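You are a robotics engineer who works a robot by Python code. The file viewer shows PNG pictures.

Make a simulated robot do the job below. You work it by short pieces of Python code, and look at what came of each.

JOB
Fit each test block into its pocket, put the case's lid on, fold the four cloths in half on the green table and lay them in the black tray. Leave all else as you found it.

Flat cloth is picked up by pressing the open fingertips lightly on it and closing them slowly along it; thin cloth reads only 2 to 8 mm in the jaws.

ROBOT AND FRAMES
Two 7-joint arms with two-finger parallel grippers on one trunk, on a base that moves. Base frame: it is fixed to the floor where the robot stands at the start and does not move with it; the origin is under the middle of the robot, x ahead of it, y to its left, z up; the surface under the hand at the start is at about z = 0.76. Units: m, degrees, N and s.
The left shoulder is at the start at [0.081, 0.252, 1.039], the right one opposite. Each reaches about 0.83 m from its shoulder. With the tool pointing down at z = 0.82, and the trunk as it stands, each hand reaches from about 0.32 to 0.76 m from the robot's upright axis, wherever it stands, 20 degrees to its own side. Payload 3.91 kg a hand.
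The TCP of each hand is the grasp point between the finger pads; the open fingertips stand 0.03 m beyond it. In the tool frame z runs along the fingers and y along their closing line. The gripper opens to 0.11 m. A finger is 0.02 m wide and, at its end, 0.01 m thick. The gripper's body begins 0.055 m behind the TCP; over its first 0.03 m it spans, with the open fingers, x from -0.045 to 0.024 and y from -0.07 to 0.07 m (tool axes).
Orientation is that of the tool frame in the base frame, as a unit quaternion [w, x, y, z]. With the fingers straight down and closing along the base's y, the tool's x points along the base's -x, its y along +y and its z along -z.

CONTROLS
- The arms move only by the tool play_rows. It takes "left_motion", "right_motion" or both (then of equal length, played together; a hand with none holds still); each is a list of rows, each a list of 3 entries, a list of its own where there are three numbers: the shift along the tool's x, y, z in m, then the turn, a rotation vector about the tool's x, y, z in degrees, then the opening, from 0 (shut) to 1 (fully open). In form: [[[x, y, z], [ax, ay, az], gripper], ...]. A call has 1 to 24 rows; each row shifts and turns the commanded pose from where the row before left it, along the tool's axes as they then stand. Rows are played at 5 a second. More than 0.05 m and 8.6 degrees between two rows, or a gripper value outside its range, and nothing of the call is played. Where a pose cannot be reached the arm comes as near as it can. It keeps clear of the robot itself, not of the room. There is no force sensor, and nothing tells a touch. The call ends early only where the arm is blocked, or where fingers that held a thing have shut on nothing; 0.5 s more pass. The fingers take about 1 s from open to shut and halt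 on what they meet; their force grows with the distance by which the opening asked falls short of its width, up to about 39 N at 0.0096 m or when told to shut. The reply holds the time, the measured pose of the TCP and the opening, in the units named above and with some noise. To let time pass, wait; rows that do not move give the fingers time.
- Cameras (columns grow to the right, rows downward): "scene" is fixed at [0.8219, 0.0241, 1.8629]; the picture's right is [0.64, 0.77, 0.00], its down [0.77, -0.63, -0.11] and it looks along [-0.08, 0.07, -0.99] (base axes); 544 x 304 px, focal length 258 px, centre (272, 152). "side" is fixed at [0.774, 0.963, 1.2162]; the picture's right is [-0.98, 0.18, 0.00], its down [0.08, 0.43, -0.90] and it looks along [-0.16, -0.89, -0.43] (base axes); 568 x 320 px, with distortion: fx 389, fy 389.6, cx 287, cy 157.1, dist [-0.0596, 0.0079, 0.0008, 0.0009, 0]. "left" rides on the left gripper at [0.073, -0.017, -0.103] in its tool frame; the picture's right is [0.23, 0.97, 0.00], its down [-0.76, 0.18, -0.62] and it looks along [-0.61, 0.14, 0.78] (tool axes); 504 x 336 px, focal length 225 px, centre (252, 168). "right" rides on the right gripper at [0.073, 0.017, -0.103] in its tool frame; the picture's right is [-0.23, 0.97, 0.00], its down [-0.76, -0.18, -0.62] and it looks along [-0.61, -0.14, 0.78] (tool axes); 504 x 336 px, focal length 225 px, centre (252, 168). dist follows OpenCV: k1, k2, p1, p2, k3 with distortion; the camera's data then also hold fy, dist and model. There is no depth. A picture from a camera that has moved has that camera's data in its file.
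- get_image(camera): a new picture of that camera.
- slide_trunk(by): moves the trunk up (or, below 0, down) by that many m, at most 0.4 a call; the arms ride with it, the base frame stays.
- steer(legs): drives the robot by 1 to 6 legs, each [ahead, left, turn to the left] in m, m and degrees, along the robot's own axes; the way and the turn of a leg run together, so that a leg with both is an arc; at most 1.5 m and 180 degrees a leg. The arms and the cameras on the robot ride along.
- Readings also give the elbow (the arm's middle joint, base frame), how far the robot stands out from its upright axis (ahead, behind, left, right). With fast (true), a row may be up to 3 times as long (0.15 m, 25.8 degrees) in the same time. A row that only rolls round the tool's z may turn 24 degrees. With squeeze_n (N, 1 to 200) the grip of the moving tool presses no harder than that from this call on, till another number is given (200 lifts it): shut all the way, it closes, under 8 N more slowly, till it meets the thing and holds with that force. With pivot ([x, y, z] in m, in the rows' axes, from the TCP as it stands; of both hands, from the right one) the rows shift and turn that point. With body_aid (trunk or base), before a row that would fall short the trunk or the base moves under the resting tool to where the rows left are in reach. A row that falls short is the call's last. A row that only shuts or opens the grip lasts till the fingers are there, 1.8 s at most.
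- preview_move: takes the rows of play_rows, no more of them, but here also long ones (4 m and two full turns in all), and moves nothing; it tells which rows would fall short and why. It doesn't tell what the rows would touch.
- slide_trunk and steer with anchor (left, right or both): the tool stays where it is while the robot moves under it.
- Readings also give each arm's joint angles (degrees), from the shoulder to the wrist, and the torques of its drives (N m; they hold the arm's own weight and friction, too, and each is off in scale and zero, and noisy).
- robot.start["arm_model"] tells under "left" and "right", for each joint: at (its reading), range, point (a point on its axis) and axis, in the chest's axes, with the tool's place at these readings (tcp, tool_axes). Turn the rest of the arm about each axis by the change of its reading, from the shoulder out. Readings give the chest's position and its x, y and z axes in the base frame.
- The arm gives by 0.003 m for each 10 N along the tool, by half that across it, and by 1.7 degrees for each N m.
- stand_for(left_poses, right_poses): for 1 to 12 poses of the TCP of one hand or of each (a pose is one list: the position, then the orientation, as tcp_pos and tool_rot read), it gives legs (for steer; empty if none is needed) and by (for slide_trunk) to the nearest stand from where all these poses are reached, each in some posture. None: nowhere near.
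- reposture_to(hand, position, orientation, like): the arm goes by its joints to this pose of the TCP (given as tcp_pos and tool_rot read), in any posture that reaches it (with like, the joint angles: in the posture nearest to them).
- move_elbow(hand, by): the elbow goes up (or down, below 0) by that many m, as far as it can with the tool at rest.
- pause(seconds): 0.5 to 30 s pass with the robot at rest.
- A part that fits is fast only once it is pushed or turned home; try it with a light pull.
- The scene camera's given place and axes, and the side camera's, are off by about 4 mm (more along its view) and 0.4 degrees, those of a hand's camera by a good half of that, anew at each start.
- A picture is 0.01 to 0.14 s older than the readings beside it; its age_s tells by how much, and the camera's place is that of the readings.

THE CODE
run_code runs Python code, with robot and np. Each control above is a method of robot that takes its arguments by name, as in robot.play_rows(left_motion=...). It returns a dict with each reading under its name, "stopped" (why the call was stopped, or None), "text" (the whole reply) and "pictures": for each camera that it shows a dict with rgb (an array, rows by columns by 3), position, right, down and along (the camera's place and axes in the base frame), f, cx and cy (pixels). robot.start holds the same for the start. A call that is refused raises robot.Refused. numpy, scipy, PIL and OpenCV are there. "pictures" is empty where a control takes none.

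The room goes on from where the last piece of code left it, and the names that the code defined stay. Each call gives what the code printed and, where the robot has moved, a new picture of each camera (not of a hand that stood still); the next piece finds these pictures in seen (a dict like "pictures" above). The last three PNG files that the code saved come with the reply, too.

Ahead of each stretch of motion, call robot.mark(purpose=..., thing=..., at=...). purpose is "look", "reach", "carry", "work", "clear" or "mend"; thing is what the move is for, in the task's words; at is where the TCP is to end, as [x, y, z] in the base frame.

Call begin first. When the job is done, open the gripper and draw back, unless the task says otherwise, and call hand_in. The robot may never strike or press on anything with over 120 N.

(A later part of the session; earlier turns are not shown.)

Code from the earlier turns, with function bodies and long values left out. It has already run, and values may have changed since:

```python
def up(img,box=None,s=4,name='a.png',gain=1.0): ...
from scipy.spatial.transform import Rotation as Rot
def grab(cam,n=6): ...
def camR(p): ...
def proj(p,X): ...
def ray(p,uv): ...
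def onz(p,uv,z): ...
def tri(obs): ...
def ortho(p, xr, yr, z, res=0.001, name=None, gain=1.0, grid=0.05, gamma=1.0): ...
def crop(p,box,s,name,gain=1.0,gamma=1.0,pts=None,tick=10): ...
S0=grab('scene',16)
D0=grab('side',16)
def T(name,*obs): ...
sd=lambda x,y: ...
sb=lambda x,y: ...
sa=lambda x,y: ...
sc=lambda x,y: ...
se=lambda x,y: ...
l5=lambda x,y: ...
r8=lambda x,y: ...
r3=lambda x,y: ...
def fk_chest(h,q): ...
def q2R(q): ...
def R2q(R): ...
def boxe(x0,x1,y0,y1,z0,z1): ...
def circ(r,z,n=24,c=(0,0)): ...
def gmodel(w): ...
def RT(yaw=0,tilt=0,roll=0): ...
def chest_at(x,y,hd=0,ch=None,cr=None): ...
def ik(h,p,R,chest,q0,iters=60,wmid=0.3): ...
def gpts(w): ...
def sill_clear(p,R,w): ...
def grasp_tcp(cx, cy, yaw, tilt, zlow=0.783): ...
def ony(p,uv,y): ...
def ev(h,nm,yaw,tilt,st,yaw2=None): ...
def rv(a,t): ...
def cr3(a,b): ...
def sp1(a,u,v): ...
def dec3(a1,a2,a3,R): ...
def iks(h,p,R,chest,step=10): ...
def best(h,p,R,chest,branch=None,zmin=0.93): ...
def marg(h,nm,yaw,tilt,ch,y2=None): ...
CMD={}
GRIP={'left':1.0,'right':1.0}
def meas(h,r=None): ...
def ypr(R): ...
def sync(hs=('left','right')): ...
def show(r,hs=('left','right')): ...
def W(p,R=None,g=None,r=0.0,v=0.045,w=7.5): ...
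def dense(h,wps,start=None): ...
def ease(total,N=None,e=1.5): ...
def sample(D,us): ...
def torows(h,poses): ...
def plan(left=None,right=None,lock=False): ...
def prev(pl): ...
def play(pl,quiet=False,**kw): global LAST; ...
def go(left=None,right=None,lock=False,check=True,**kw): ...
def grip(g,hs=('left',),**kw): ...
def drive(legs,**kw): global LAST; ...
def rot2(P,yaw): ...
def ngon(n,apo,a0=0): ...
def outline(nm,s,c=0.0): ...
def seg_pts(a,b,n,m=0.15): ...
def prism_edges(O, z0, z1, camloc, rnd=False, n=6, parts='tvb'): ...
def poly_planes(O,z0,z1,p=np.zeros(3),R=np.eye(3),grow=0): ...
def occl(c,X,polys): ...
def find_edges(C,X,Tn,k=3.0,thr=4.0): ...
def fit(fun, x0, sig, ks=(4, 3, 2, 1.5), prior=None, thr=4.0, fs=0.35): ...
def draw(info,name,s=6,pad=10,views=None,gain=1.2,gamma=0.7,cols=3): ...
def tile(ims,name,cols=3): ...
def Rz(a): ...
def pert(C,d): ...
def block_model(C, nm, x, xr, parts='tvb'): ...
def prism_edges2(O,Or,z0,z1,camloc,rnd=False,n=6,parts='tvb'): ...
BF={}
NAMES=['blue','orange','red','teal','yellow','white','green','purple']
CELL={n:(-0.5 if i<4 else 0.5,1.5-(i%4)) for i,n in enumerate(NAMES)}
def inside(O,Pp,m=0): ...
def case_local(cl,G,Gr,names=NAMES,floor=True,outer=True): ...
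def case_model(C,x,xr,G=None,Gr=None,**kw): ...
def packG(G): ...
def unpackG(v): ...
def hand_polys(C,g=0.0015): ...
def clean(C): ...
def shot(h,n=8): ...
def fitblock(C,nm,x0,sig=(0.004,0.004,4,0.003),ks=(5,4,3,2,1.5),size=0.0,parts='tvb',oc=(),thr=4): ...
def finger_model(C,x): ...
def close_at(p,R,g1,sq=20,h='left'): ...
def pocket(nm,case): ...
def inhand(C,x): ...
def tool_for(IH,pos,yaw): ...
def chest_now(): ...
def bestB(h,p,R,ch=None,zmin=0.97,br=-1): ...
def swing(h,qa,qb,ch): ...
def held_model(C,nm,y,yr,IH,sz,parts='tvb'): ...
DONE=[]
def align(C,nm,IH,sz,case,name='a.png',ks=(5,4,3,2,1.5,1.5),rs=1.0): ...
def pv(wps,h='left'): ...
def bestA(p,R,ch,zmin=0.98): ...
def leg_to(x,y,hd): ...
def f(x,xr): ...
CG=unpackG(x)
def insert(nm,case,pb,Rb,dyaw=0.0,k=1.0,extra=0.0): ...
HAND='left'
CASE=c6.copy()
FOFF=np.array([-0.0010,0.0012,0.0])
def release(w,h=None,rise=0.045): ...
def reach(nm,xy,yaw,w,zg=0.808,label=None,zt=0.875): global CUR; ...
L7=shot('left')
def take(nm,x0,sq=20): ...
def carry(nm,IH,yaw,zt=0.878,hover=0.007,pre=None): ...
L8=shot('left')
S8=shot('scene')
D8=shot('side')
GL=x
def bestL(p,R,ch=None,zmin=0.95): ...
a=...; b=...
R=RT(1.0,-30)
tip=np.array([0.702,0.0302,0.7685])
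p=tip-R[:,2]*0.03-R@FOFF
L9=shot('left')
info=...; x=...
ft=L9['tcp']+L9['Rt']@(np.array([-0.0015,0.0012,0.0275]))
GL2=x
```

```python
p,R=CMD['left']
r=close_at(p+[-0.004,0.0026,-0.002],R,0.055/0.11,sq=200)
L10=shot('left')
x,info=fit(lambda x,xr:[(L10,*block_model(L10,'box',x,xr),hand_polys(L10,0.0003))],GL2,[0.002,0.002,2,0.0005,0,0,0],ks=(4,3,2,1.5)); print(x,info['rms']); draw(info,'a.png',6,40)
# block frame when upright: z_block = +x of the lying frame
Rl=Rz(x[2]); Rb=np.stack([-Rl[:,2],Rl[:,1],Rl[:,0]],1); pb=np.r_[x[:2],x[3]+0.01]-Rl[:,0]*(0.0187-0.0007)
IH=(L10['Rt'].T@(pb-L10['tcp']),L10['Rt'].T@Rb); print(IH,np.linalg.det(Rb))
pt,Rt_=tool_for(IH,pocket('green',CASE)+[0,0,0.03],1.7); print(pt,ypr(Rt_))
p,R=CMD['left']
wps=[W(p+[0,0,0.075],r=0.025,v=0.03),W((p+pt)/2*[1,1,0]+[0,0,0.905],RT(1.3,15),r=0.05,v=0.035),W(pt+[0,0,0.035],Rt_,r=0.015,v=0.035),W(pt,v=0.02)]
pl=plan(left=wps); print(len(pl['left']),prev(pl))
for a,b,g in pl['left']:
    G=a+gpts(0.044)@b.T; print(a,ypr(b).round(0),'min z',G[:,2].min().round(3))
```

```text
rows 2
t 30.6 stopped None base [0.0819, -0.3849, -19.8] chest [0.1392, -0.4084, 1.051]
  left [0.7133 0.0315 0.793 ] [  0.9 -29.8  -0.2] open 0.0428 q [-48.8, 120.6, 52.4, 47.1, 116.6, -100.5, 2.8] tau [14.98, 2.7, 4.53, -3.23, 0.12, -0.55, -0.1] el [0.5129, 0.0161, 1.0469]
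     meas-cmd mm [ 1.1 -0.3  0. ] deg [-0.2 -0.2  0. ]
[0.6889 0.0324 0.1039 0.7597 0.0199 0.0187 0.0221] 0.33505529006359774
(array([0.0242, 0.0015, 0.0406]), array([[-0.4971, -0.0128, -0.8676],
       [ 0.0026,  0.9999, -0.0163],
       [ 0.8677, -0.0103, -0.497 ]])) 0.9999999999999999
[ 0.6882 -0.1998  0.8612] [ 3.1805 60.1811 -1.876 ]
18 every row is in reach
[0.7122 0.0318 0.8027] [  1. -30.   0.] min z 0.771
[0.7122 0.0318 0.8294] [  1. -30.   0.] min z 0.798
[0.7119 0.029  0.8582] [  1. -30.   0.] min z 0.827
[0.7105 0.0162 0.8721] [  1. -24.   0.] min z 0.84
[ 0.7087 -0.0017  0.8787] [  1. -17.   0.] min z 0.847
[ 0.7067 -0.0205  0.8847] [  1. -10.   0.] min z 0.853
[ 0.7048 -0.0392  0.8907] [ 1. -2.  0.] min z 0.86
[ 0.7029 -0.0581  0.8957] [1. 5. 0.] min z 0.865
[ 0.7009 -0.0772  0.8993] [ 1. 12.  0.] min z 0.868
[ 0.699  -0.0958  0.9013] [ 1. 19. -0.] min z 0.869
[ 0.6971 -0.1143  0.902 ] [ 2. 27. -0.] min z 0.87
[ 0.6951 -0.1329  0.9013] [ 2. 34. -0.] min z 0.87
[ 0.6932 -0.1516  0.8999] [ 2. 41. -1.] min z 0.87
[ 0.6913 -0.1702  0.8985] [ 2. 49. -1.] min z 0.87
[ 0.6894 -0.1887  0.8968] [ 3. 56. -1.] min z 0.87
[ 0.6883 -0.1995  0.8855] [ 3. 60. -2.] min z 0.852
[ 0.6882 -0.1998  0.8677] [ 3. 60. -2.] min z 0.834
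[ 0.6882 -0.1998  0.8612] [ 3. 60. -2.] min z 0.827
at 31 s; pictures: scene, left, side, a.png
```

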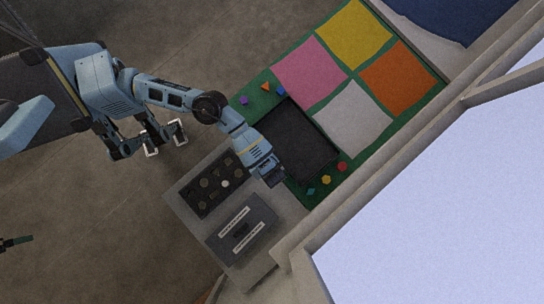

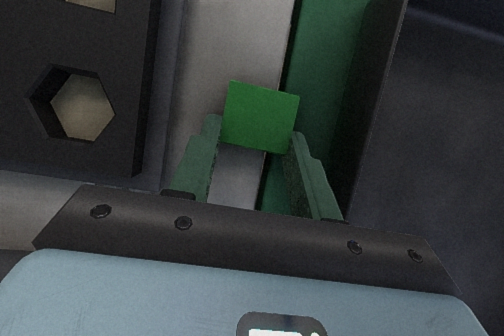

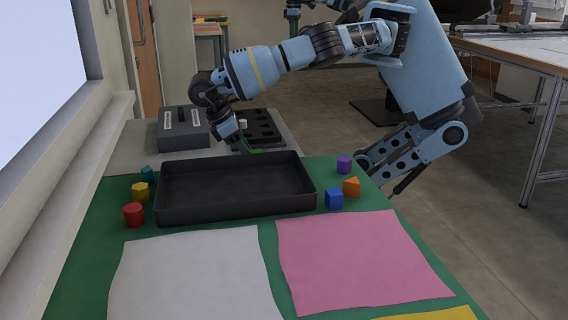

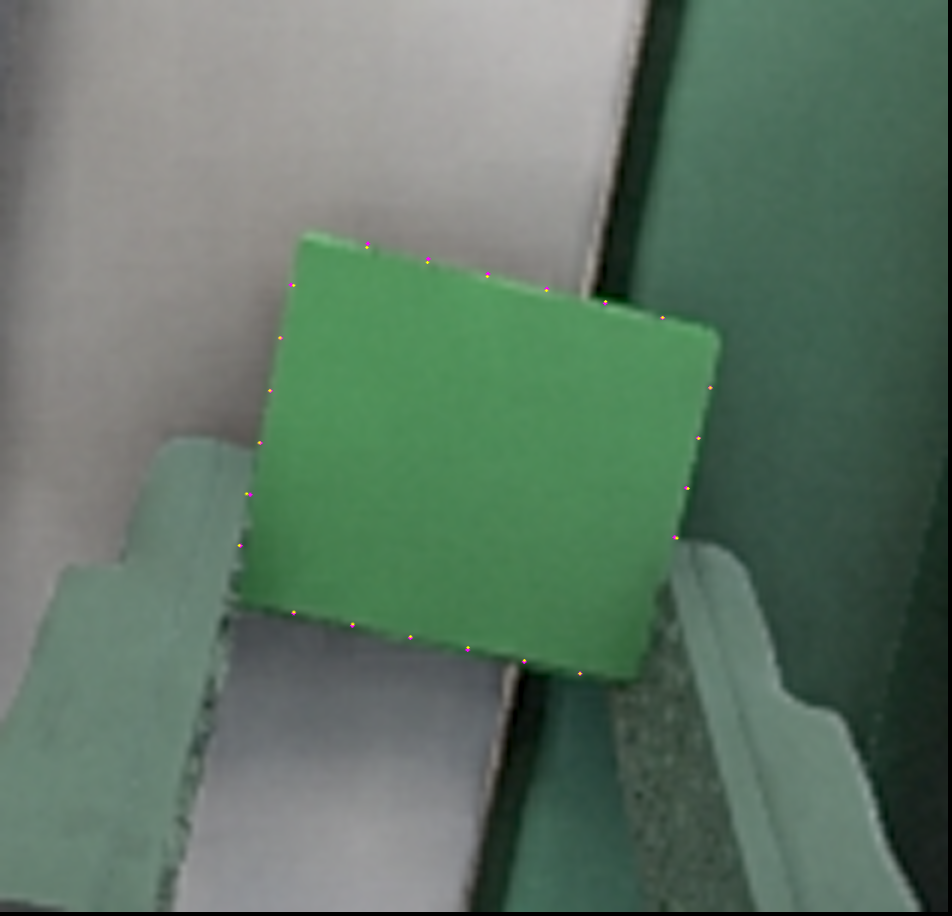

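```python
Rt_=RT(2.1,60.15,-0.3); pt=pocket('green',CASE)+[0,0,0.025]-Rt_@IH[0]
wps=[W(p+[0,0,0.075],r=0.025,v=0.03),W((p+pt)/2*[1,1,0]+[0,0,0.905],RT(1.3,15),r=0.05,v=0.035),W(pt+[0,0,0.035],Rt_,r=0.015,v=0.035),W(pt,v=0.02)]
robot.mark(purpose='carry',thing='green oblong test block',at=(pt-[0,0,0.039]).tolist())
r=go(left=wps)
def align(C,nm,IH,sz,case,name='a.png',ks=(5,4,3,2,1.5,1.5),rs=1.0,parts='tvb',s=3):
    y,i1=fit(lambda y,yr:[(C,*held_model(C,nm,y,yr,IH,sz,parts)[:2],hand_polys(C,0.0))],np.zeros(6),[0.0005,0.0005,0.0004,rs,rs,0 if nm in('red','white') else 2],ks=(3,2,1.5))
    _,_,pb,Rb=held_model(C,nm,y,y,IH,sz)
    oc=hand_polys(C,0.003)+[poly_planes(outline(nm,sz),0,0.037,pb,Rb,0.001)]
    for d in DONE: oc.append(poly_planes(outline(d,CG['ps'][d]),-0.015,0.023,pocket(d,case),Rz(case[2]),0.002))
    names=[n for n in NAMES if n not in DONE]
    def f(x,xr):
        d=Rot.from_rotvec(np.radians([x[4],x[5],0])).as_matrix(); X,Tn=case_model(C,x,xr,names=names); c=pocket(nm,x)
        return [(C,(X-c)@d.T+c,Tn,oc)]
    x,i2=fit(f,np.r_[case[:4],0,0],[0.003,0.003,1,0.003,0.3,0.3],ks=ks)
    d=Rot.from_rotvec(np.radians([x[4],x[5],0])).as_matrix()
    e=Rot.from_matrix(d.T@Rb).as_euler('ZYX',degrees=True)
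    print('held shift',y,'rms %.2f n %d'%(i1['rms'],i1['n']),'| case',x,'rms %.2f med %.2f n %d'%(i2['rms'],i2['med'],i2['n']),'sd',i2['sd'])
    print('block-pocket mm',((pb-pocket(nm,x))*1000).round(2),'block yaw,pitch,roll',e.round(2))
    draw(dict(mod=i1['mod']+i2['mod'],obs=i1['obs']+i2['obs']),name,s,15,gain=1.4,gamma=0.6)
    return x[:4],pb,Rb
C=shot('left'); cc,pb,Rb=align(C,'green',IH,[0.0099,0.0221],CASE,ks=(7,6,5,4,3,2,1.5))
```

```text
rows 18
t 34.5 stopped None base [0.0819, -0.3849, -19.8] chest [0.1392, -0.4087, 1.0503]
  left [ 0.6889 -0.2017  0.8564] [ 2.  60.3  0.1] open 0.0428 q [-35.9, 107.9, 47.6, 135.5, 14.6, -76.0, 105.7] tau [11.11, 3.25, 7.09, 0.94, -0.8, -0.21, -0.09] el [0.461, 0.0732, 1.0629]
     meas-cmd mm [ 0.6 -1.2  0.2] deg [ 0.2 -0.1  0.2]
held shift [-0.0005 -0.0004 -0.0009 -0.2499 -3.7927 -1.9704] rms 0.65 n 36 | case [ 0.6772 -0.165   2.2017  0.7915  1.4361 -0.3278] rms 0.66 med 0.40 n 122 sd [0.0002 0.0001 0.1017 0.0001 0.0461 0.0994]
block-pocket mm [ 1.2  -3.78 26.07] block yaw,pitch,roll [ 0.12 -3.52 -0.8 ]
at 35 s; pictures: scene, left, side, a.png
```

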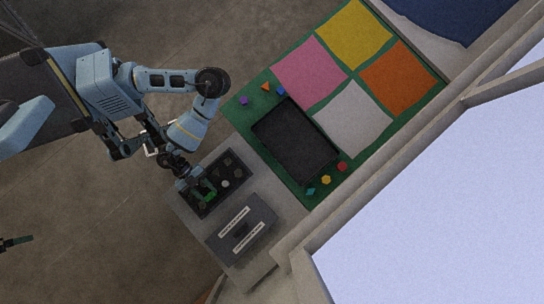

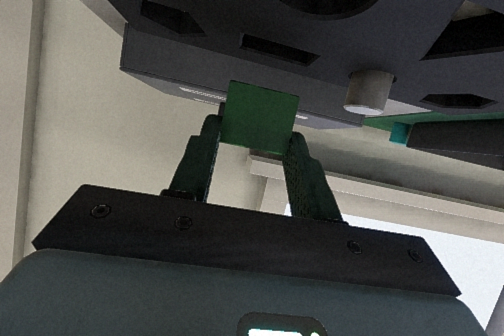

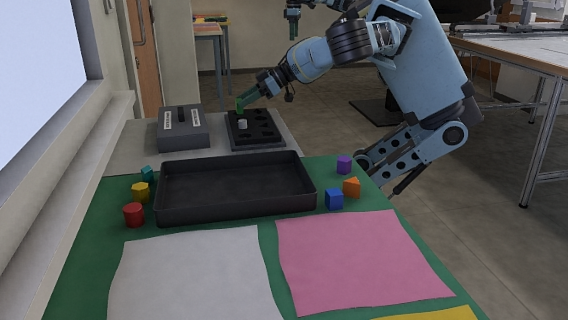

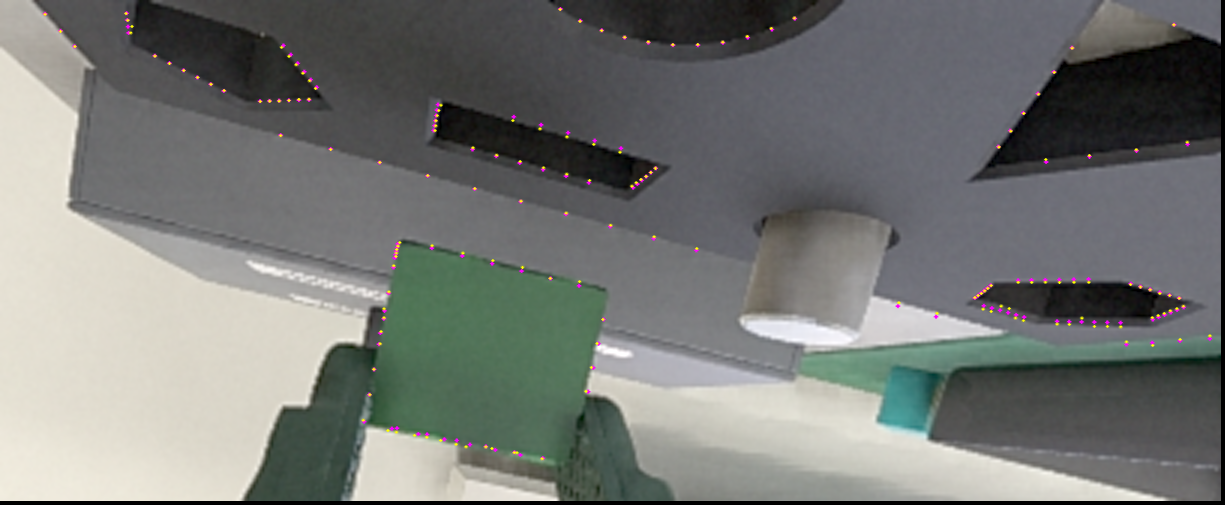

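```python
L11=C
def case_local(cl,G,Gr,names=NAMES,floor=True,outer=True,both=False):
    X=[];Tn=[]; z=lambda P,h:np.c_[P,np.full(len(P),h)]
    for nm in names:
        rnd=nm in('red','white'); t=np.array([0.5]) if rnd else np.linspace(0.2,0.8,6)
        def pts(G,h,c=0):
            O=outline(nm,G['ps'][nm],c)+np.array(CELL[nm])*G['pitch']; a=z(O,h); b=np.roll(a,-1,0); d=(b-a)/np.linalg.norm(b-a,axis=1)[:,None]
            return (a[:,None]+(b-a)[:,None]*t[None,:,None]).reshape(-1,3),np.repeat(d,len(t),0),O
        pr,dr,_=pts(Gr,-Gr['cham']); nin=np.c_[-dr[:,1],dr[:,0],np.ones(len(dr))]/2**0.5; v=cl-pr; v/=np.linalg.norm(v,axis=1)[:,None]; fa=(nin*v).sum(1)
        p,d,O=pts(G,-G['cham']); m=fa>0.05; X.append(p[m]);Tn.append(d[m])
        p,d,O=pts(G,0,G['cham']); m=(fa<=0.05)|(both&(fa>0.6)); X.append(p[m]);Tn.append(d[m])
        if floor:
            pr,_,Or=pts(Gr,-Gr['depth']); hit=pr+(cl-pr)*((0-pr[:,2])/(cl[2]-pr[:,2]))[:,None]; m=inside(Or,hit,0.003)
            p,d,_=pts(G,-G['depth']); X.append(p[m]);Tn.append(d[m])
    if outer:
        p,d=prism_edges2(outline('box',G['ins']),outline('box',Gr['ins']),-G['hins'],0,cl,n=16,parts='tb'); X.append(p);Tn.append(d)
    return np.vstack(X),np.vstack(Tn)
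_,_,pb,Rb=held_model(C,'green',np.zeros(6),np.zeros(6),IH,[0.0099,0.0221])
oc=hand_polys(C,0.003)+[poly_planes(outline('green',[0.0099,0.0221]),0,0.037,pb,Rb,0.002),poly_planes(outline('white',CG['ps']['white']),-0.015,0.023,pocket('white',CASE),Rz(2),0.003)]
names=[n for n in NAMES if n not in DONE]
def f(x,xr):
    G=dict(CG);G['cham']=x[6];Gr=dict(CG);Gr['cham']=xr[6]
    d=Rot.from_rotvec(np.radians([x[4],x[5],0])).as_matrix(); X,Tn=case_model(C,x,xr,G,Gr,names=names,both=True); c=pocket('green',x)
    return [(C,(X-c)@d.T+c,Tn,oc)]
x,i2=fit(f,[0.6772,-0.165,2.0,0.7915,0.5,0,0.0015],[0.003,0.003,1,0.003,0.7,0.5,0.0005],ks=(3,2,1.5,1.2,1.2),thr=2.5); print(x,i2['rms'],i2['med'],i2['sd'])
print((pb-pocket('green',x))*1000, Rot.from_matrix(Rb).as_euler('ZYX',degrees=True))
draw(i2,'a.png',4,15,gain=1.8,gamma=0.6)
tile([crop(c_,(205,70,315,165),6,None,1.5,0.7,[proj(c_,c_['tcp']+c_['Rt']@(IH[0]+IH[1]@a))[None] for a in np.array([[-0.01,0.0221,0],[-0.01,-0.0221,0],[-0.01,0.0221,0.036],[-0.01,-0.0221,0.036]])]) for c_ in(L10,L11)],'b.png')
```

```text
[ 0.6769 -0.165   2.5445  0.7916  1.2095  0.0373  0.0015] 0.23109156879204917 0.10771532085771454 [0.0001 0.0001 0.0736 0.0001 0.0279 0.0599 0.    ]
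[ 1.843  -3.4992 25.1785] [ 2.0437 -0.0847  0.8162]
at 35 s; pictures: a.png, b.png
```

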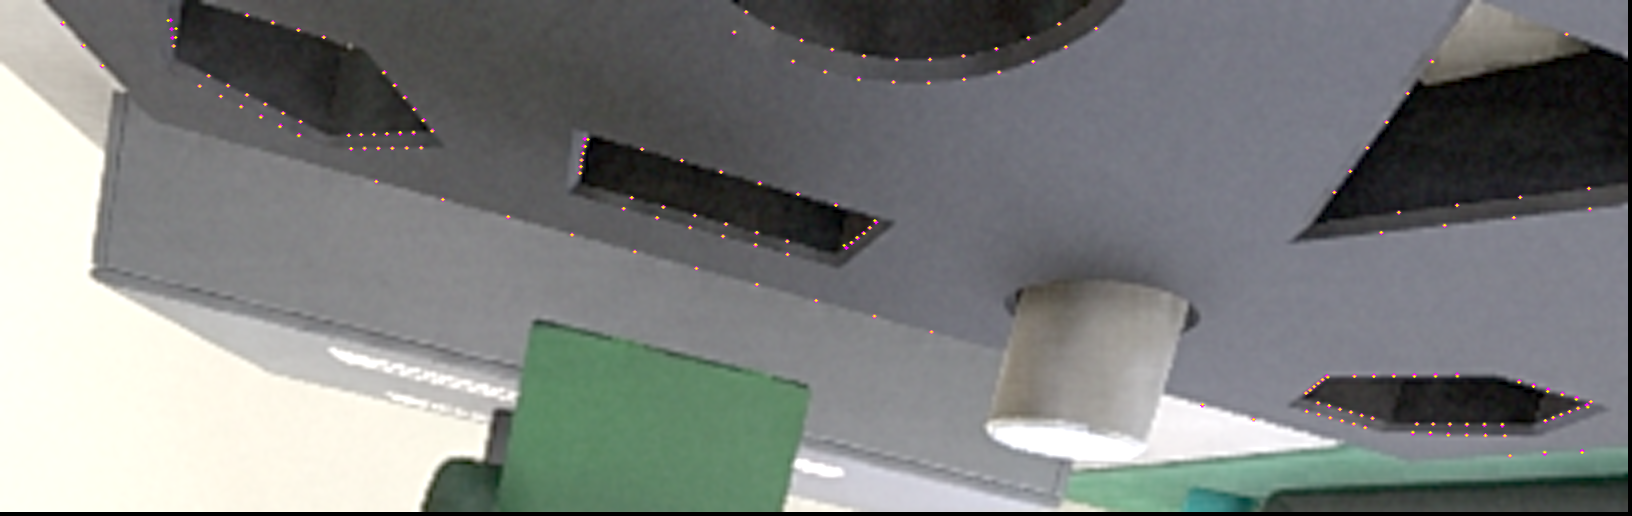

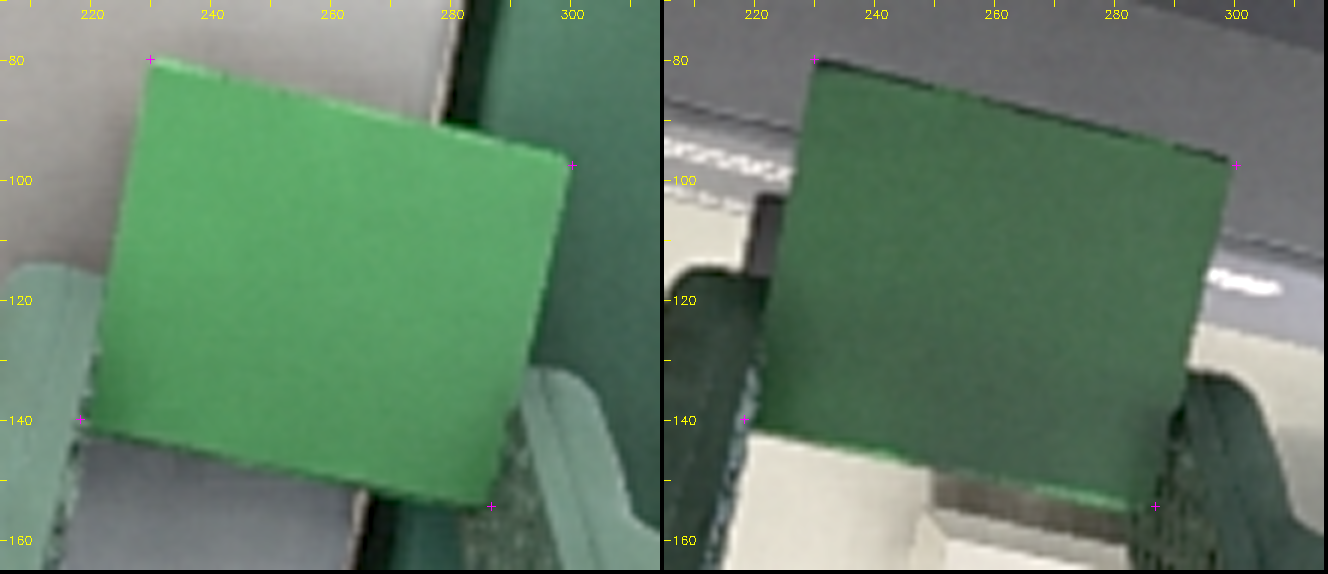

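```python
CG['cham']=0.0015
cc=x[:4].copy()
p,R=CMD['left']; d=pocket('green',cc)-pb
Rn=Rz(0.3)@R; pn=pb+Rz(0.3)@(p-pb)+[d[0],d[1]-0.0004,d[2]+0.005]
r=go(left=[W(pn,Rn,v=0.012)])
C=shot('left')
_,_,pb,Rb=held_model(C,'green',np.zeros(6),np.zeros(6),IH,[0.0099,0.0221])
oc=hand_polys(C,0.003)+[poly_planes(outline('green',[0.0099,0.0221]),0,0.037,pb,Rb,0.002),poly_planes(outline('white',CG['ps']['white']),-0.015,0.023,pocket('white',CASE),Rz(2),0.003)]
x,i2=fit(f,x,[0.002,0.002,0.5,0.002,0.3,0.3,0],ks=(3,2,1.5,1.2,1.2),thr=2.5); print(x,i2['rms'],i2['med'],i2['sd'])
print((pb-pocket('green',x))*1000, Rot.from_matrix(Rb).as_euler('ZYX',degrees=True))
draw(i2,'a.png',4,15,gain=1.8,gamma=0.6); cc=x[:4].copy()
```

```text
rows 4
t 35.8 stopped None base [0.0819, -0.3849, -19.8] chest [0.1391, -0.4087, 1.0503]
  left [ 0.6868 -0.1986  0.8367] [ 2.  60.2  0.1] open 0.0428 q [-38.6, 108.4, 46.1, 134.7, 11.0, -75.5, 108.3] tau [10.93, 3.23, 6.88, 0.93, -0.95, -0.26, -0.01] el [0.4628, 0.0711, 1.058]
     meas-cmd mm [ 0.4 -1.1  0.7] deg [ 0.2 -0.  -0.1]
[ 0.6769 -0.1652  2.5252  0.7913  1.2476 -0.0023  0.0015] 0.24507335402520322 0.16418662232642828 [0.0001 0.0001 0.0595 0.     0.0208 0.0438 0.    ]
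[-0.4342  0.0457  5.3526] [ 2.044  -0.0129  0.8899]
at 36 s; pictures: scene, left, side, a.png
```

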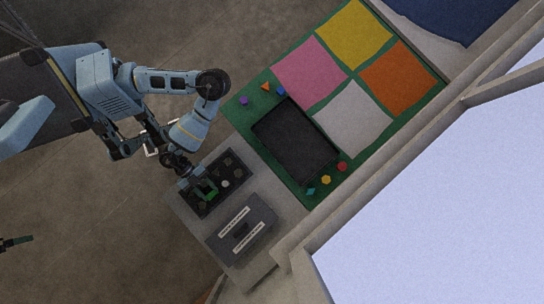

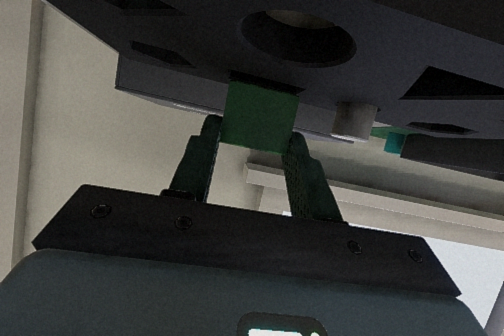

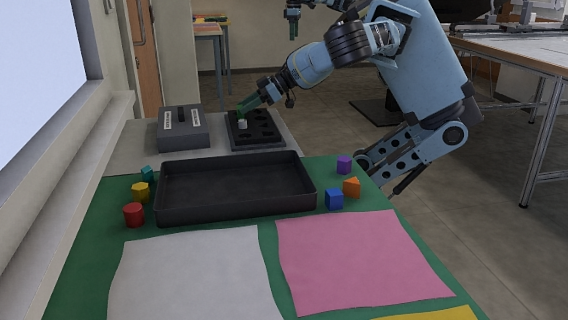

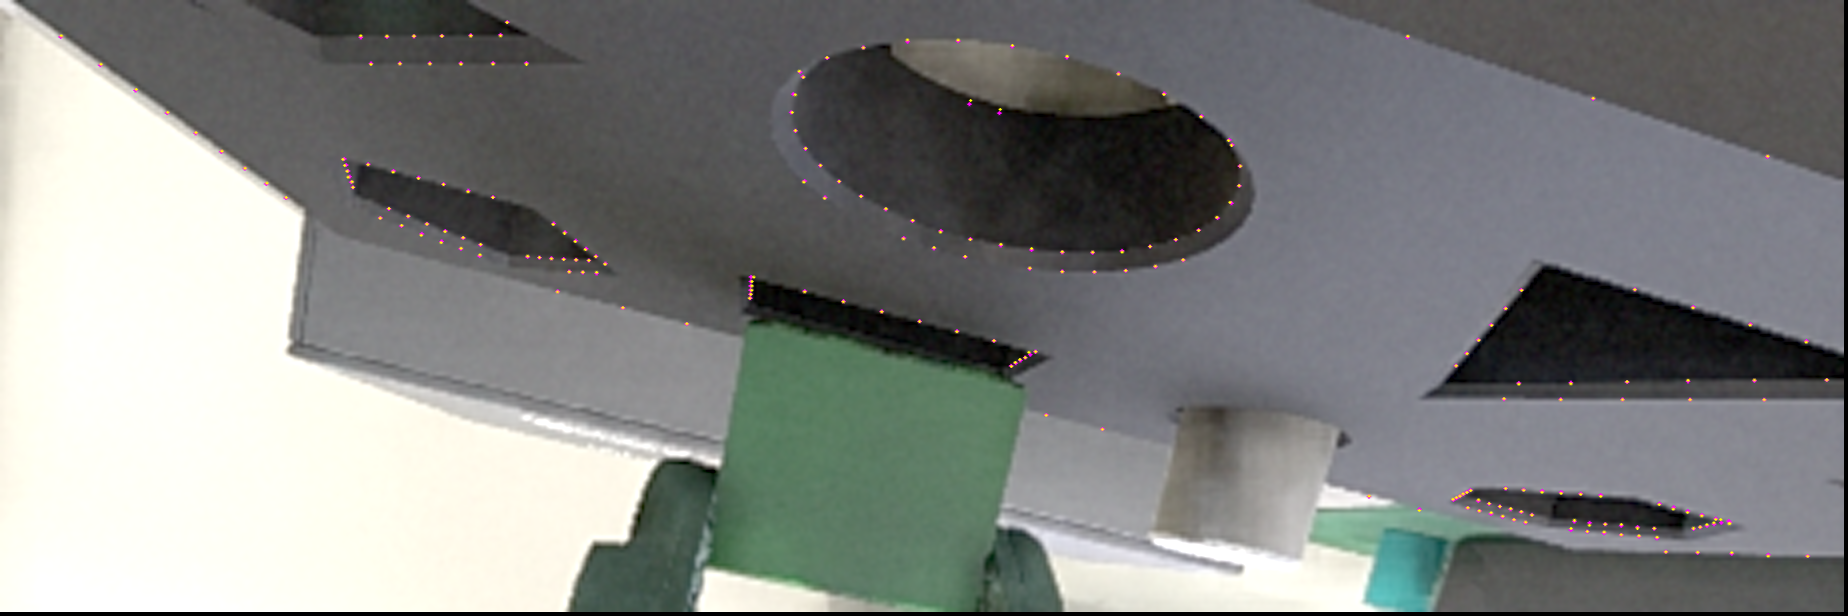

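```python
robot.mark(purpose='work',thing='green oblong test block into its pocket',at=(CMD['left'][0]-[0,0,0.02]).tolist())
r=insert('green',cc,pb,Rb,dyaw=0.2,k=0.7)
C=shot('left'); crop(C,(150,40,400,180),5,'a.png',2.0,0.6)
```

```text
rows 5
t 37.2 stopped None base [0.0819, -0.3849, -19.8] chest [0.1391, -0.4087, 1.0503]
  left [ 0.6875 -0.1984  0.8166] [ 1.9 60.3 -0. ] open 0.0428 q [-41.5, 110.0, 45.0, 133.0, 7.7, -75.1, 111.5] tau [10.87, 2.57, 6.36, 1.29, -0.9, -0.31, -0.07] el [0.4701, 0.0649, 1.0531]
     meas-cmd mm [ 0.8 -0.8 -0.1] deg [ 0.1 -0.1 -0.5]
at 37 s; pictures: scene, left, side, a.png
```

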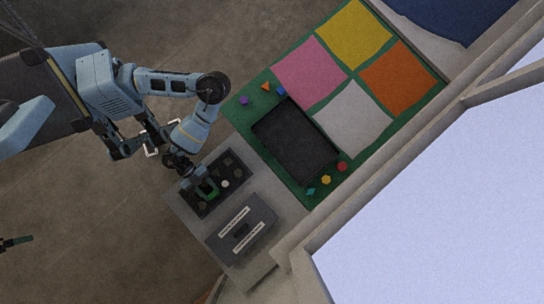

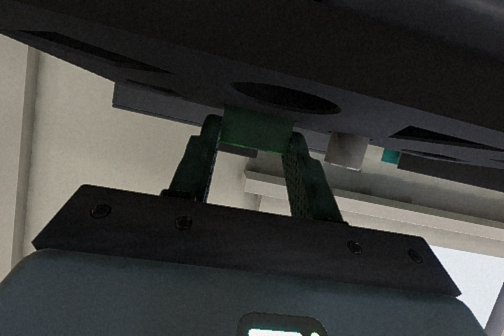

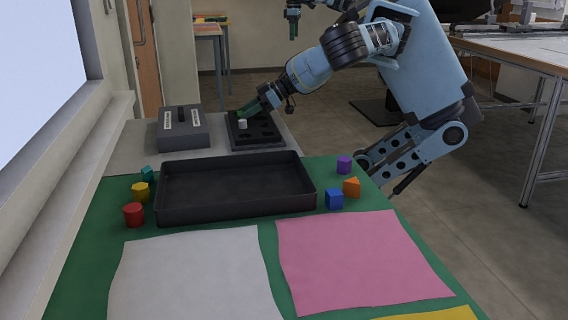

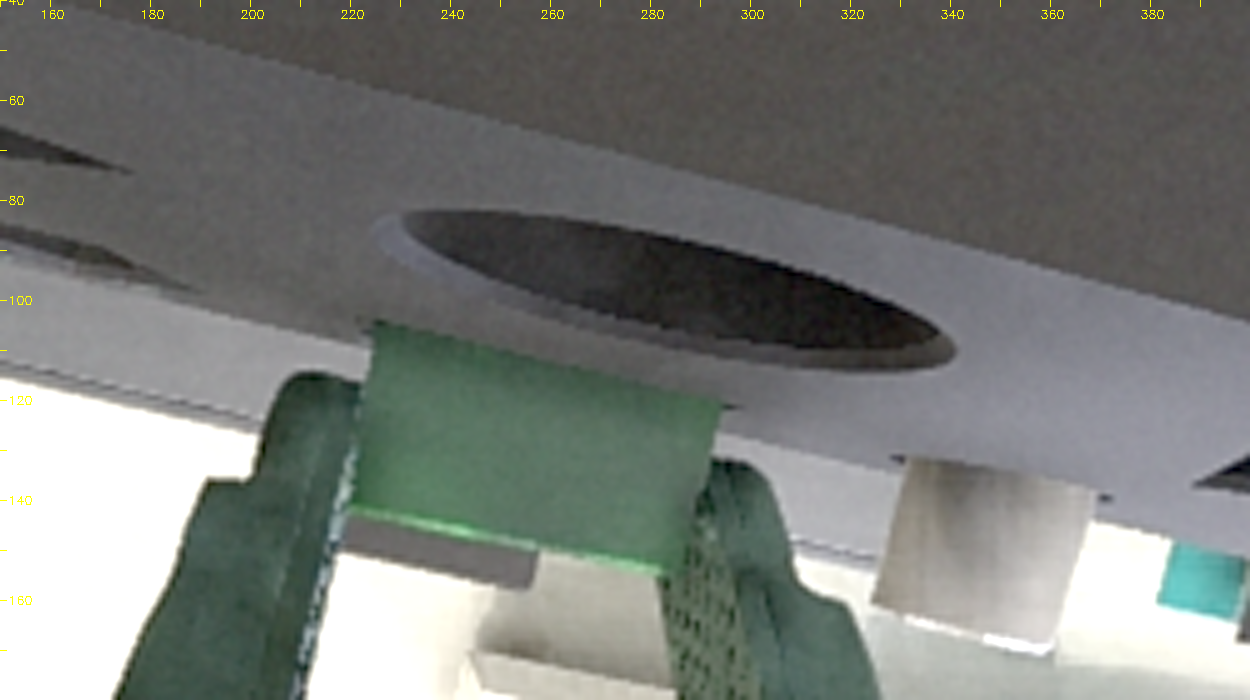

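```python
DONE.append('green')
x0=BF['purple'].copy(); x0[4]=0.036
x,info=fitblock(L7,'purple',x0,ks=(7,6,5,4,3,2,1.5)); print(x,info['rms']); PX=x; draw(info,'b.png',4)
release(0.056)
CUR='purple five-sided test block'
R=RT(x[2]-18); ctr=x[:2]+rot2(np.array([0,0.5*(0.0196-0.0159)]),x[2]-18)
p=np.r_[ctr,0.8075]-R@FOFF; p0=CMD['left'][0]
robot.mark(purpose='reach',thing=CUR,at=p.tolist())
r=go(left=[W(p0+[-0.008,0,0.06],r=0.025,v=0.03),W([p[0],p[1],0.885],R,0.06/0.11,r=0.035),W(p,v=0.025)])
C=shot('left')
x,info=fitblock(C,'purple',PX); print(x,info['rms'],info['n'],'in hand',inhand(C,x)[0]); draw(info,'a.png',6,30); XB=x
```

```text
[ 0.4803  0.1458 15.2498  0.7628  0.036   0.0159] 0.37274870099040186
rows 15
t 41.6 stopped None base [0.0819, -0.3849, -19.8] chest [0.1391, -0.4086, 1.0504]
  left [0.4799 0.1457 0.8079] [-2.6  0.  -0.1] open 0.0588 q [-41.0, 51.9, 77.4, 112.8, 81.3, -93.3, 2.7] tau [-2.39, 4.84, 7.77, 1.35, -0.01, -0.15, 0.02] el [0.1721, 0.145, 0.985]
     meas-cmd mm [ 0.6 -0.8  0.4] deg [-0.1  0.   0.1]
[ 0.4794  0.1452 16.1163  0.7616  0.036   0.0159] 0.59454536856811 36 in hand [ 0.0004 -0.0005  0.046 ]
at 42 s; pictures: scene, left, side, b.png, a.png
```

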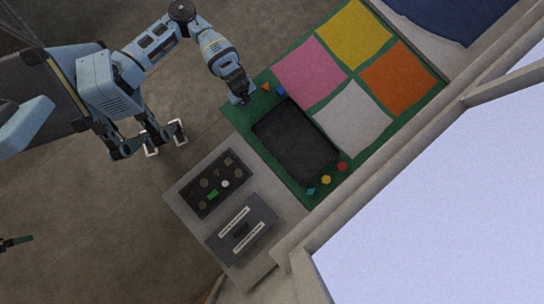

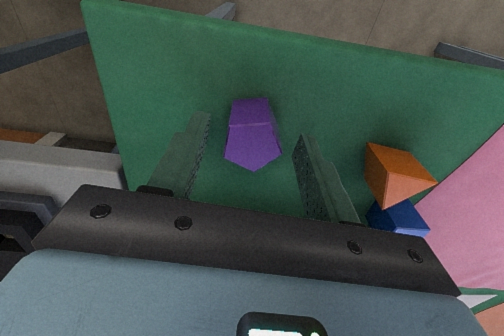

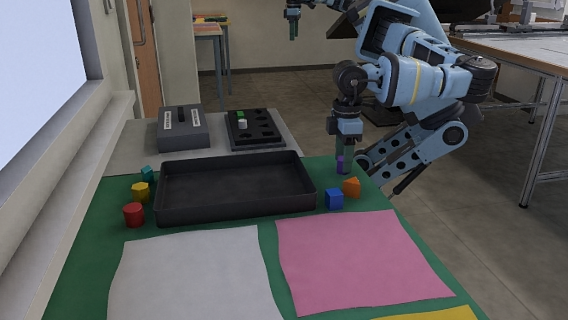

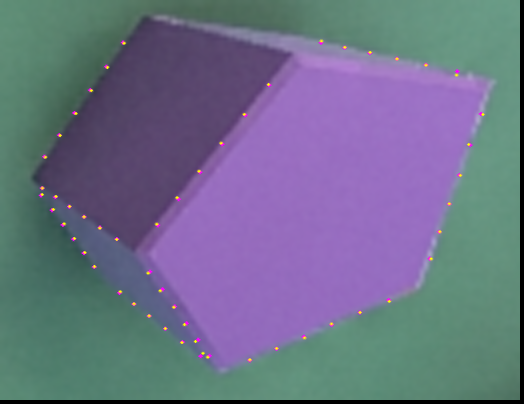

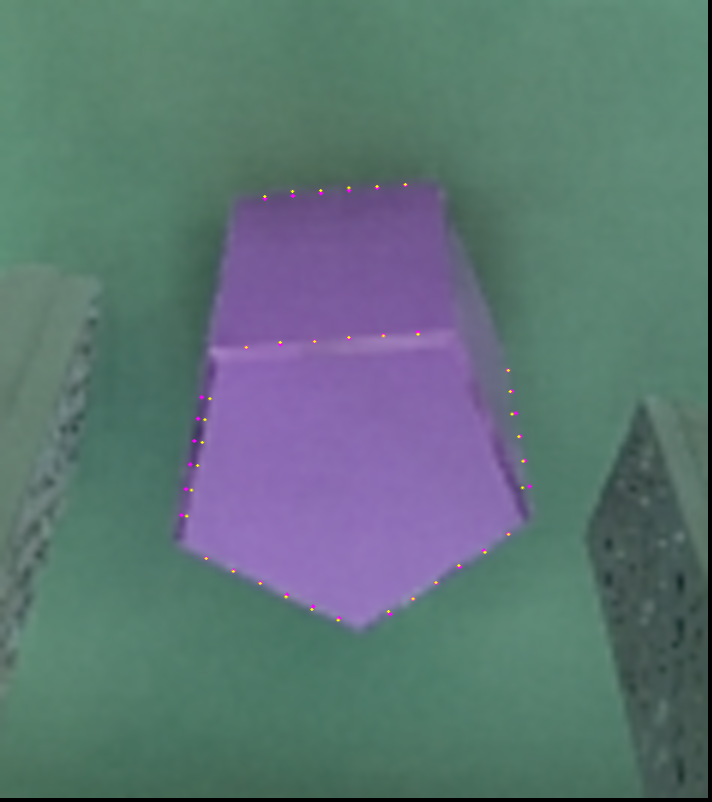

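```python
def carry(nm,IH,yaw,hover=0.007,pre=None,lift=0.085):
    p,R=tool_for(IH,pocket(nm,CASE)+[0,0,hover],yaw); p0=CMD[HAND][0]
    print('target',p,ypr(R))
    robot.mark(purpose='carry',thing=CUR,at=(p-[0,0,0.021]).tolist())
    return go(**{HAND:(pre or [W(np.r_[p0[:2],p0[2]+lift],r=0.025,v=0.035)])+[W([p[0],p[1],p[2]+0.042],R,r=0.02,v=0.04),W(p,v=0.022)]})
XB[3]=0.7612
XB,IH=take('purple',XB,sq=200)
CASE=np.array([0.677,-0.167,1.7,0.7902])
r=carry('purple',IH,1.7)
C=shot('left'); cc,pb,Rb=align(C,'purple',IH,XB[5:],CASE,rs=0.5)
```

```text
rows 1
t 42.4 stopped None base [0.0819, -0.3849, -19.8] chest [0.1391, -0.4086, 1.0504]
  left [0.4799 0.1457 0.8081] [-2.6  0.  -0.1] open 0.0344 q [-41.1, 51.9, 77.5, 112.9, 81.3, -93.3, 2.7] tau [-2.25, 4.46, 7.43, 0.69, 0.09, -0.05, -0.09] el [0.1721, 0.145, 0.985]
     meas-cmd mm [ 0.6 -0.8  0.6] deg [-0.1  0.   0.1]
block [ 0.4791  0.145  15.7114  0.7619  0.036   0.0159] rms 0.29 31 in hand [ 0.0007 -0.0007  0.0459]
target [ 0.7136 -0.2639  0.8431] [-16.6788  -0.0201  -0.0795]
rows 18
t 46.5 stopped None base [0.0819, -0.3849, -19.8] chest [0.1391, -0.4087, 1.05]
  left [ 0.7133 -0.2644  0.8443] [-16.8   0.2  -0.3] open 0.0344 q [-50.0, 126.1, 80.3, 94.0, 93.5, -84.9, 42.7] tau [16.79, 0.78, 7.92, -0.97, -0.04, -0.03, -0.06] el [0.532, -0.015, 1.0579]
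     meas-cmd mm [-0.3 -0.5  1.2] deg [-0.3 -0.1 -0.1]
held shift [ 0.0001 -0.      0.0002  0.1221  0.2597 -0.4183] rms 0.26 n 31 | case [ 0.679  -0.1677  1.7682  0.79    0.6188  0.231 ] rms 0.50 med 0.14 n 88 sd [0.0001 0.0001 0.048  0.0003 0.1375 0.191 ]
block-pocket mm [-2.49 -0.29  8.17] block yaw,pitch,roll [ 1.18 -0.04 -0.73]
at 46 s; pictures: scene, left, side, b.png, a.png
```

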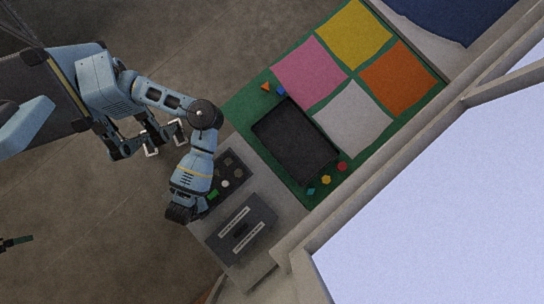

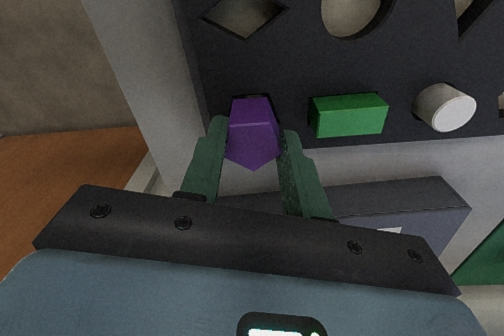

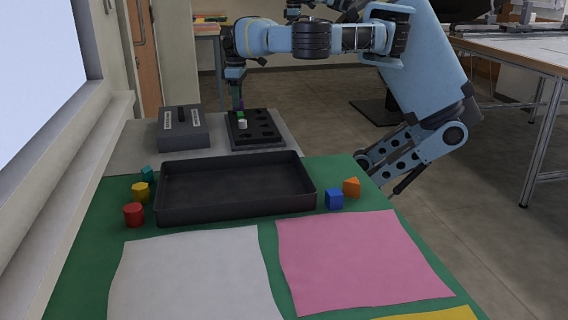

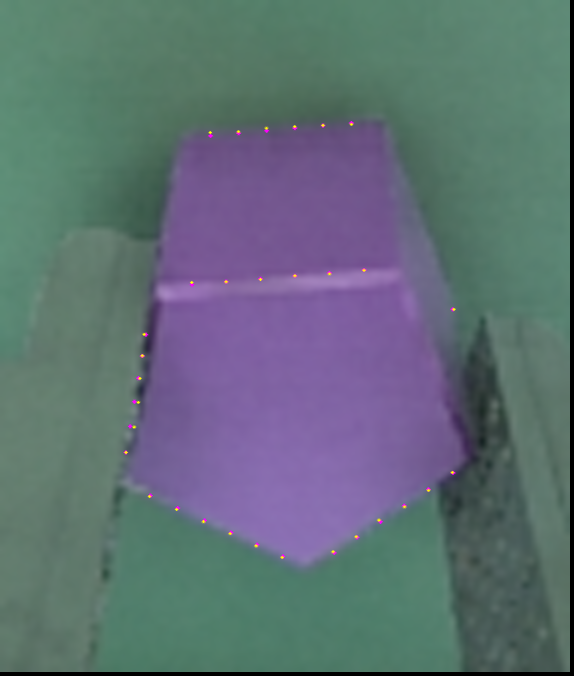

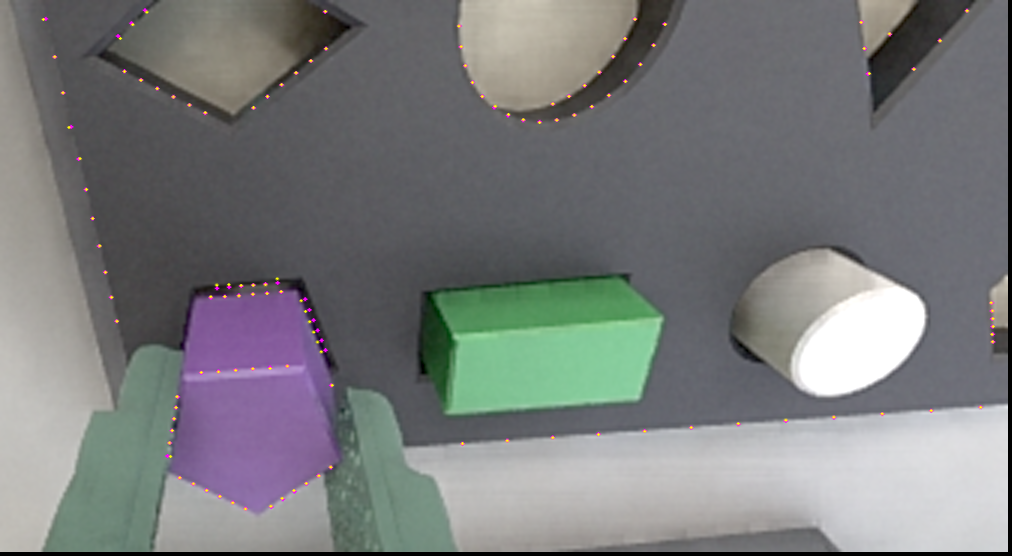

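```python
def insert(nm,case,pb,Rb,dyaw=0.0,k=1.0,extra=0.0):
    p,R=CMD[HAND]
    d=pocket(nm,case)-pb; Rn=Rz(dyaw)@R; pn=pb+Rz(dyaw)@(p-pb)+np.r_[k*d[:2],0]
    dz=-d[2]-0.001+0.015+extra
    robot.mark(purpose='work',thing=CUR+' into its pocket',at=(pn-[0,0,dz]).tolist())
    zs=[0.0015,0.004]+list(np.linspace(0.004,dz,5)[1:])
    r=play({HAND:[(pn-[0,0,z],Rn,GRIP[HAND]) for z in zs]})
    return r
def after(C0,box=(200,70,320,185)):
    C1=shot(HAND,5); tile([crop(c_,box,5,None,1.5,0.65) for c_ in(C0,C1)],'a.png'); return C1
r=insert('purple',cc,pb,Rb,dyaw=0.5,k=0.88)
C1=after(C)
```

```text
rows 6
t 48.1 stopped None base [0.0819, -0.3849, -19.8] chest [0.1391, -0.4085, 1.0512]
  left [ 0.7156 -0.264   0.8218] [-16.2   0.3  -0.2] open 0.0344 q [-49.0, 127.0, 74.6, 93.2, 94.1, -80.1, 42.8] tau [16.77, 0.18, 7.62, -0.27, -0.09, 0.07, -0.07] el [0.5339, -0.0189, 1.061]
     meas-cmd mm [-0.2 -0.4  0.9] deg [-0.2 -0.2 -0. ]
at 48 s; pictures: scene, left, side, a.png
```

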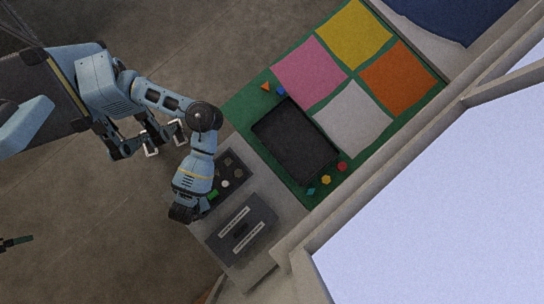

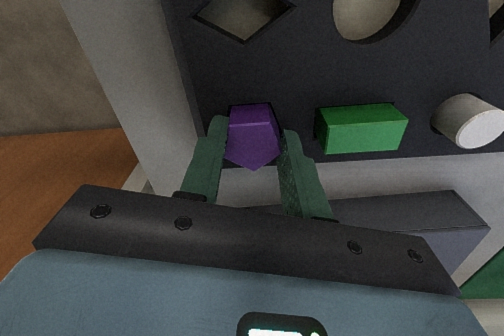

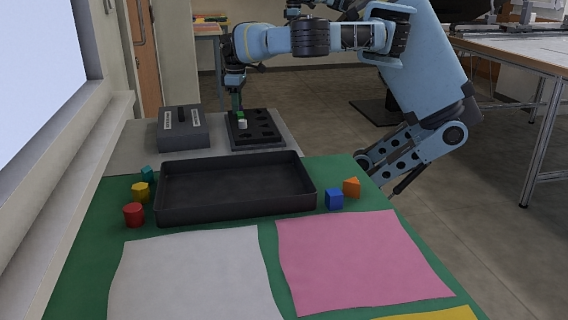

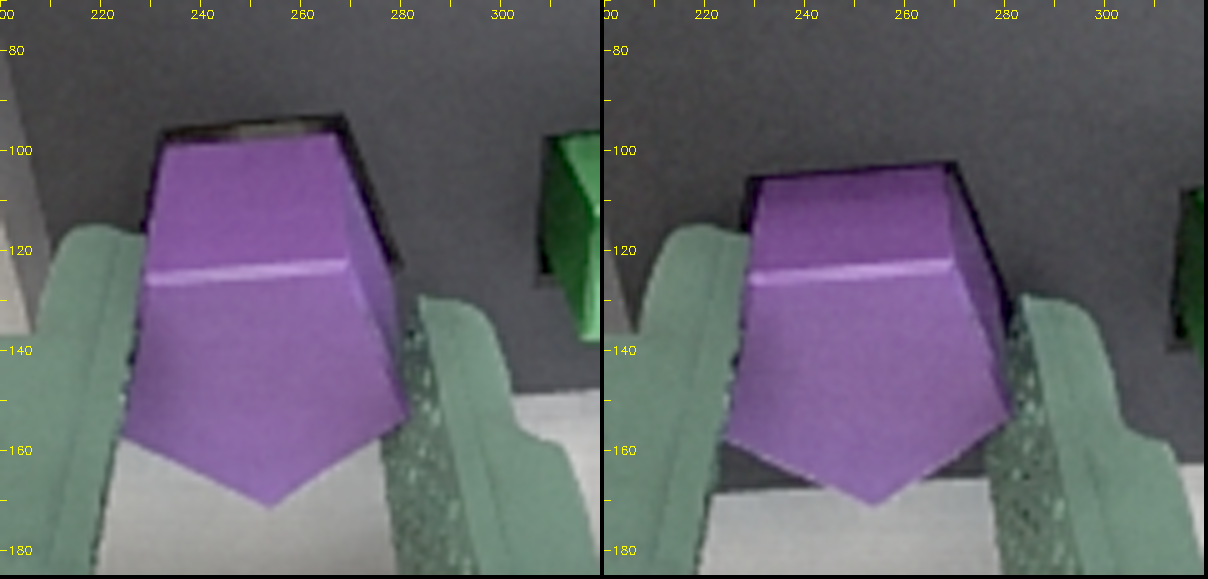

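```python
DONE.append('purple')
release(0.044)
OX=BF['orange'].copy(); OX[:5]=[0.4957,0.2572,-4.5,0.7615,0.036]
yw=-34.5
ctr=OX[:2]+rot2(np.array([0,-0.00585]),yw)
r=reach('orange',ctr,yw,0.058,zg=0.8075,label='orange three-sided test block',zt=0.88)
C=shot('left')
x,info=fitblock(C,'orange',OX); print(x,info['rms'],info['n'],'in hand',inhand(C,x)[0]); draw(info,'a.png',6,30); XB=x
BX=BF['blue'].copy(); BX[:5]=[0.5507,0.2942,4.5,0.7615,0.036]
```

```text
rows 18
t 52.6 stopped None base [0.0819, -0.3849, -19.8] chest [0.1392, -0.4085, 1.0503]
  left [0.4911 0.2517 0.8073] [-34.6  -0.1  -0.1] open 0.0574 q [-39.1, 56.9, 78.5, 88.9, 80.7, -93.0, -48.2] tau [-1.63, 4.91, 7.48, 1.2, -0.06, -0.03, 0.01] el [0.2011, 0.1499, 0.9869]
     meas-cmd mm [ 0.2 -0.3 -0.2] deg [-0.1  0.1 -0.1]
[ 0.4923  0.255  -4.3626  0.7645  0.036   0.0117] 0.3164683447350285 25 in hand [0.0012 0.0038 0.0425]
at 53 s; pictures: scene, left, side, a.png
```

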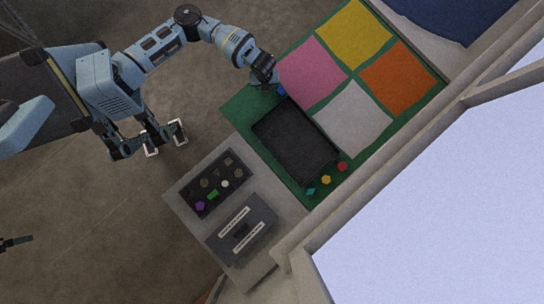

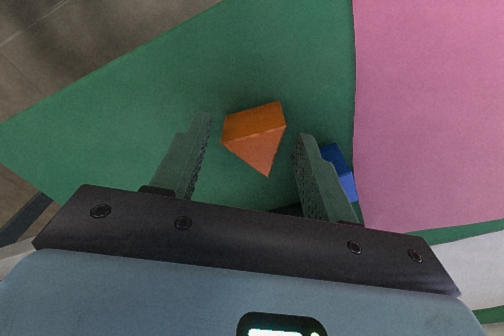

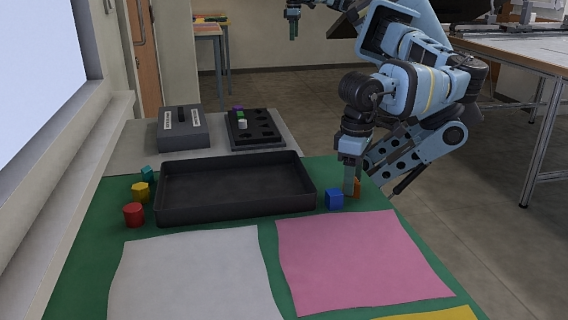

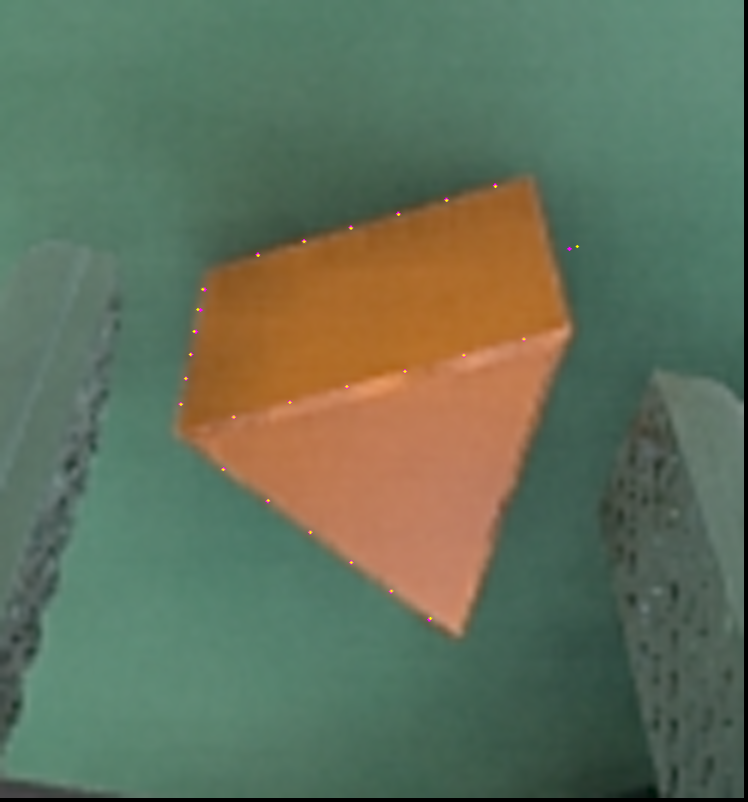

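```python
bx=None
pts=info['mod'][0]; a=np.vstack([proj(C,pts[1])[info['obs'][0][2]]]); box=(int(a[:,0].min())-30,int(a[:,1].min())-30)
cs=np.array([(175,432),(571,328),(461,637)])/6+box
for z in(0.796,0.7975,0.799):
    Wp=np.array([onz(C,c_,z) for c_ in cs]); print(z,Wp.mean(0),np.linalg.norm(Wp-np.roll(Wp,1,0),axis=1))
x0=OX.copy(); x0[:2]=np.array([onz(C,c_,0.7975) for c_ in cs]).mean(0)[:2]
x,info=fitblock(C,'orange',x0,sig=(0.002,0.002,3,0.002),ks=(3,2,1.5),size=0.0003); print(x,info['rms'],info['n'],'in hand',inhand(C,x)[0]); draw(info,'a.png',6,30); XB=x
```

```text
0.796 [0.4946 0.2534 0.796 ] [0.0404 0.0404 0.0398]
0.7975 [0.4936 0.2537 0.7975] [0.0399 0.0399 0.0392]
0.799 [0.4926 0.254  0.799 ] [0.0393 0.0393 0.0387]
[ 0.4931  0.2537 -4.1218  0.7622  0.036   0.0115] 0.18279092822580778 36 in hand [-0.0002  0.0032  0.0448]
at 53 s; pictures: a.png
```

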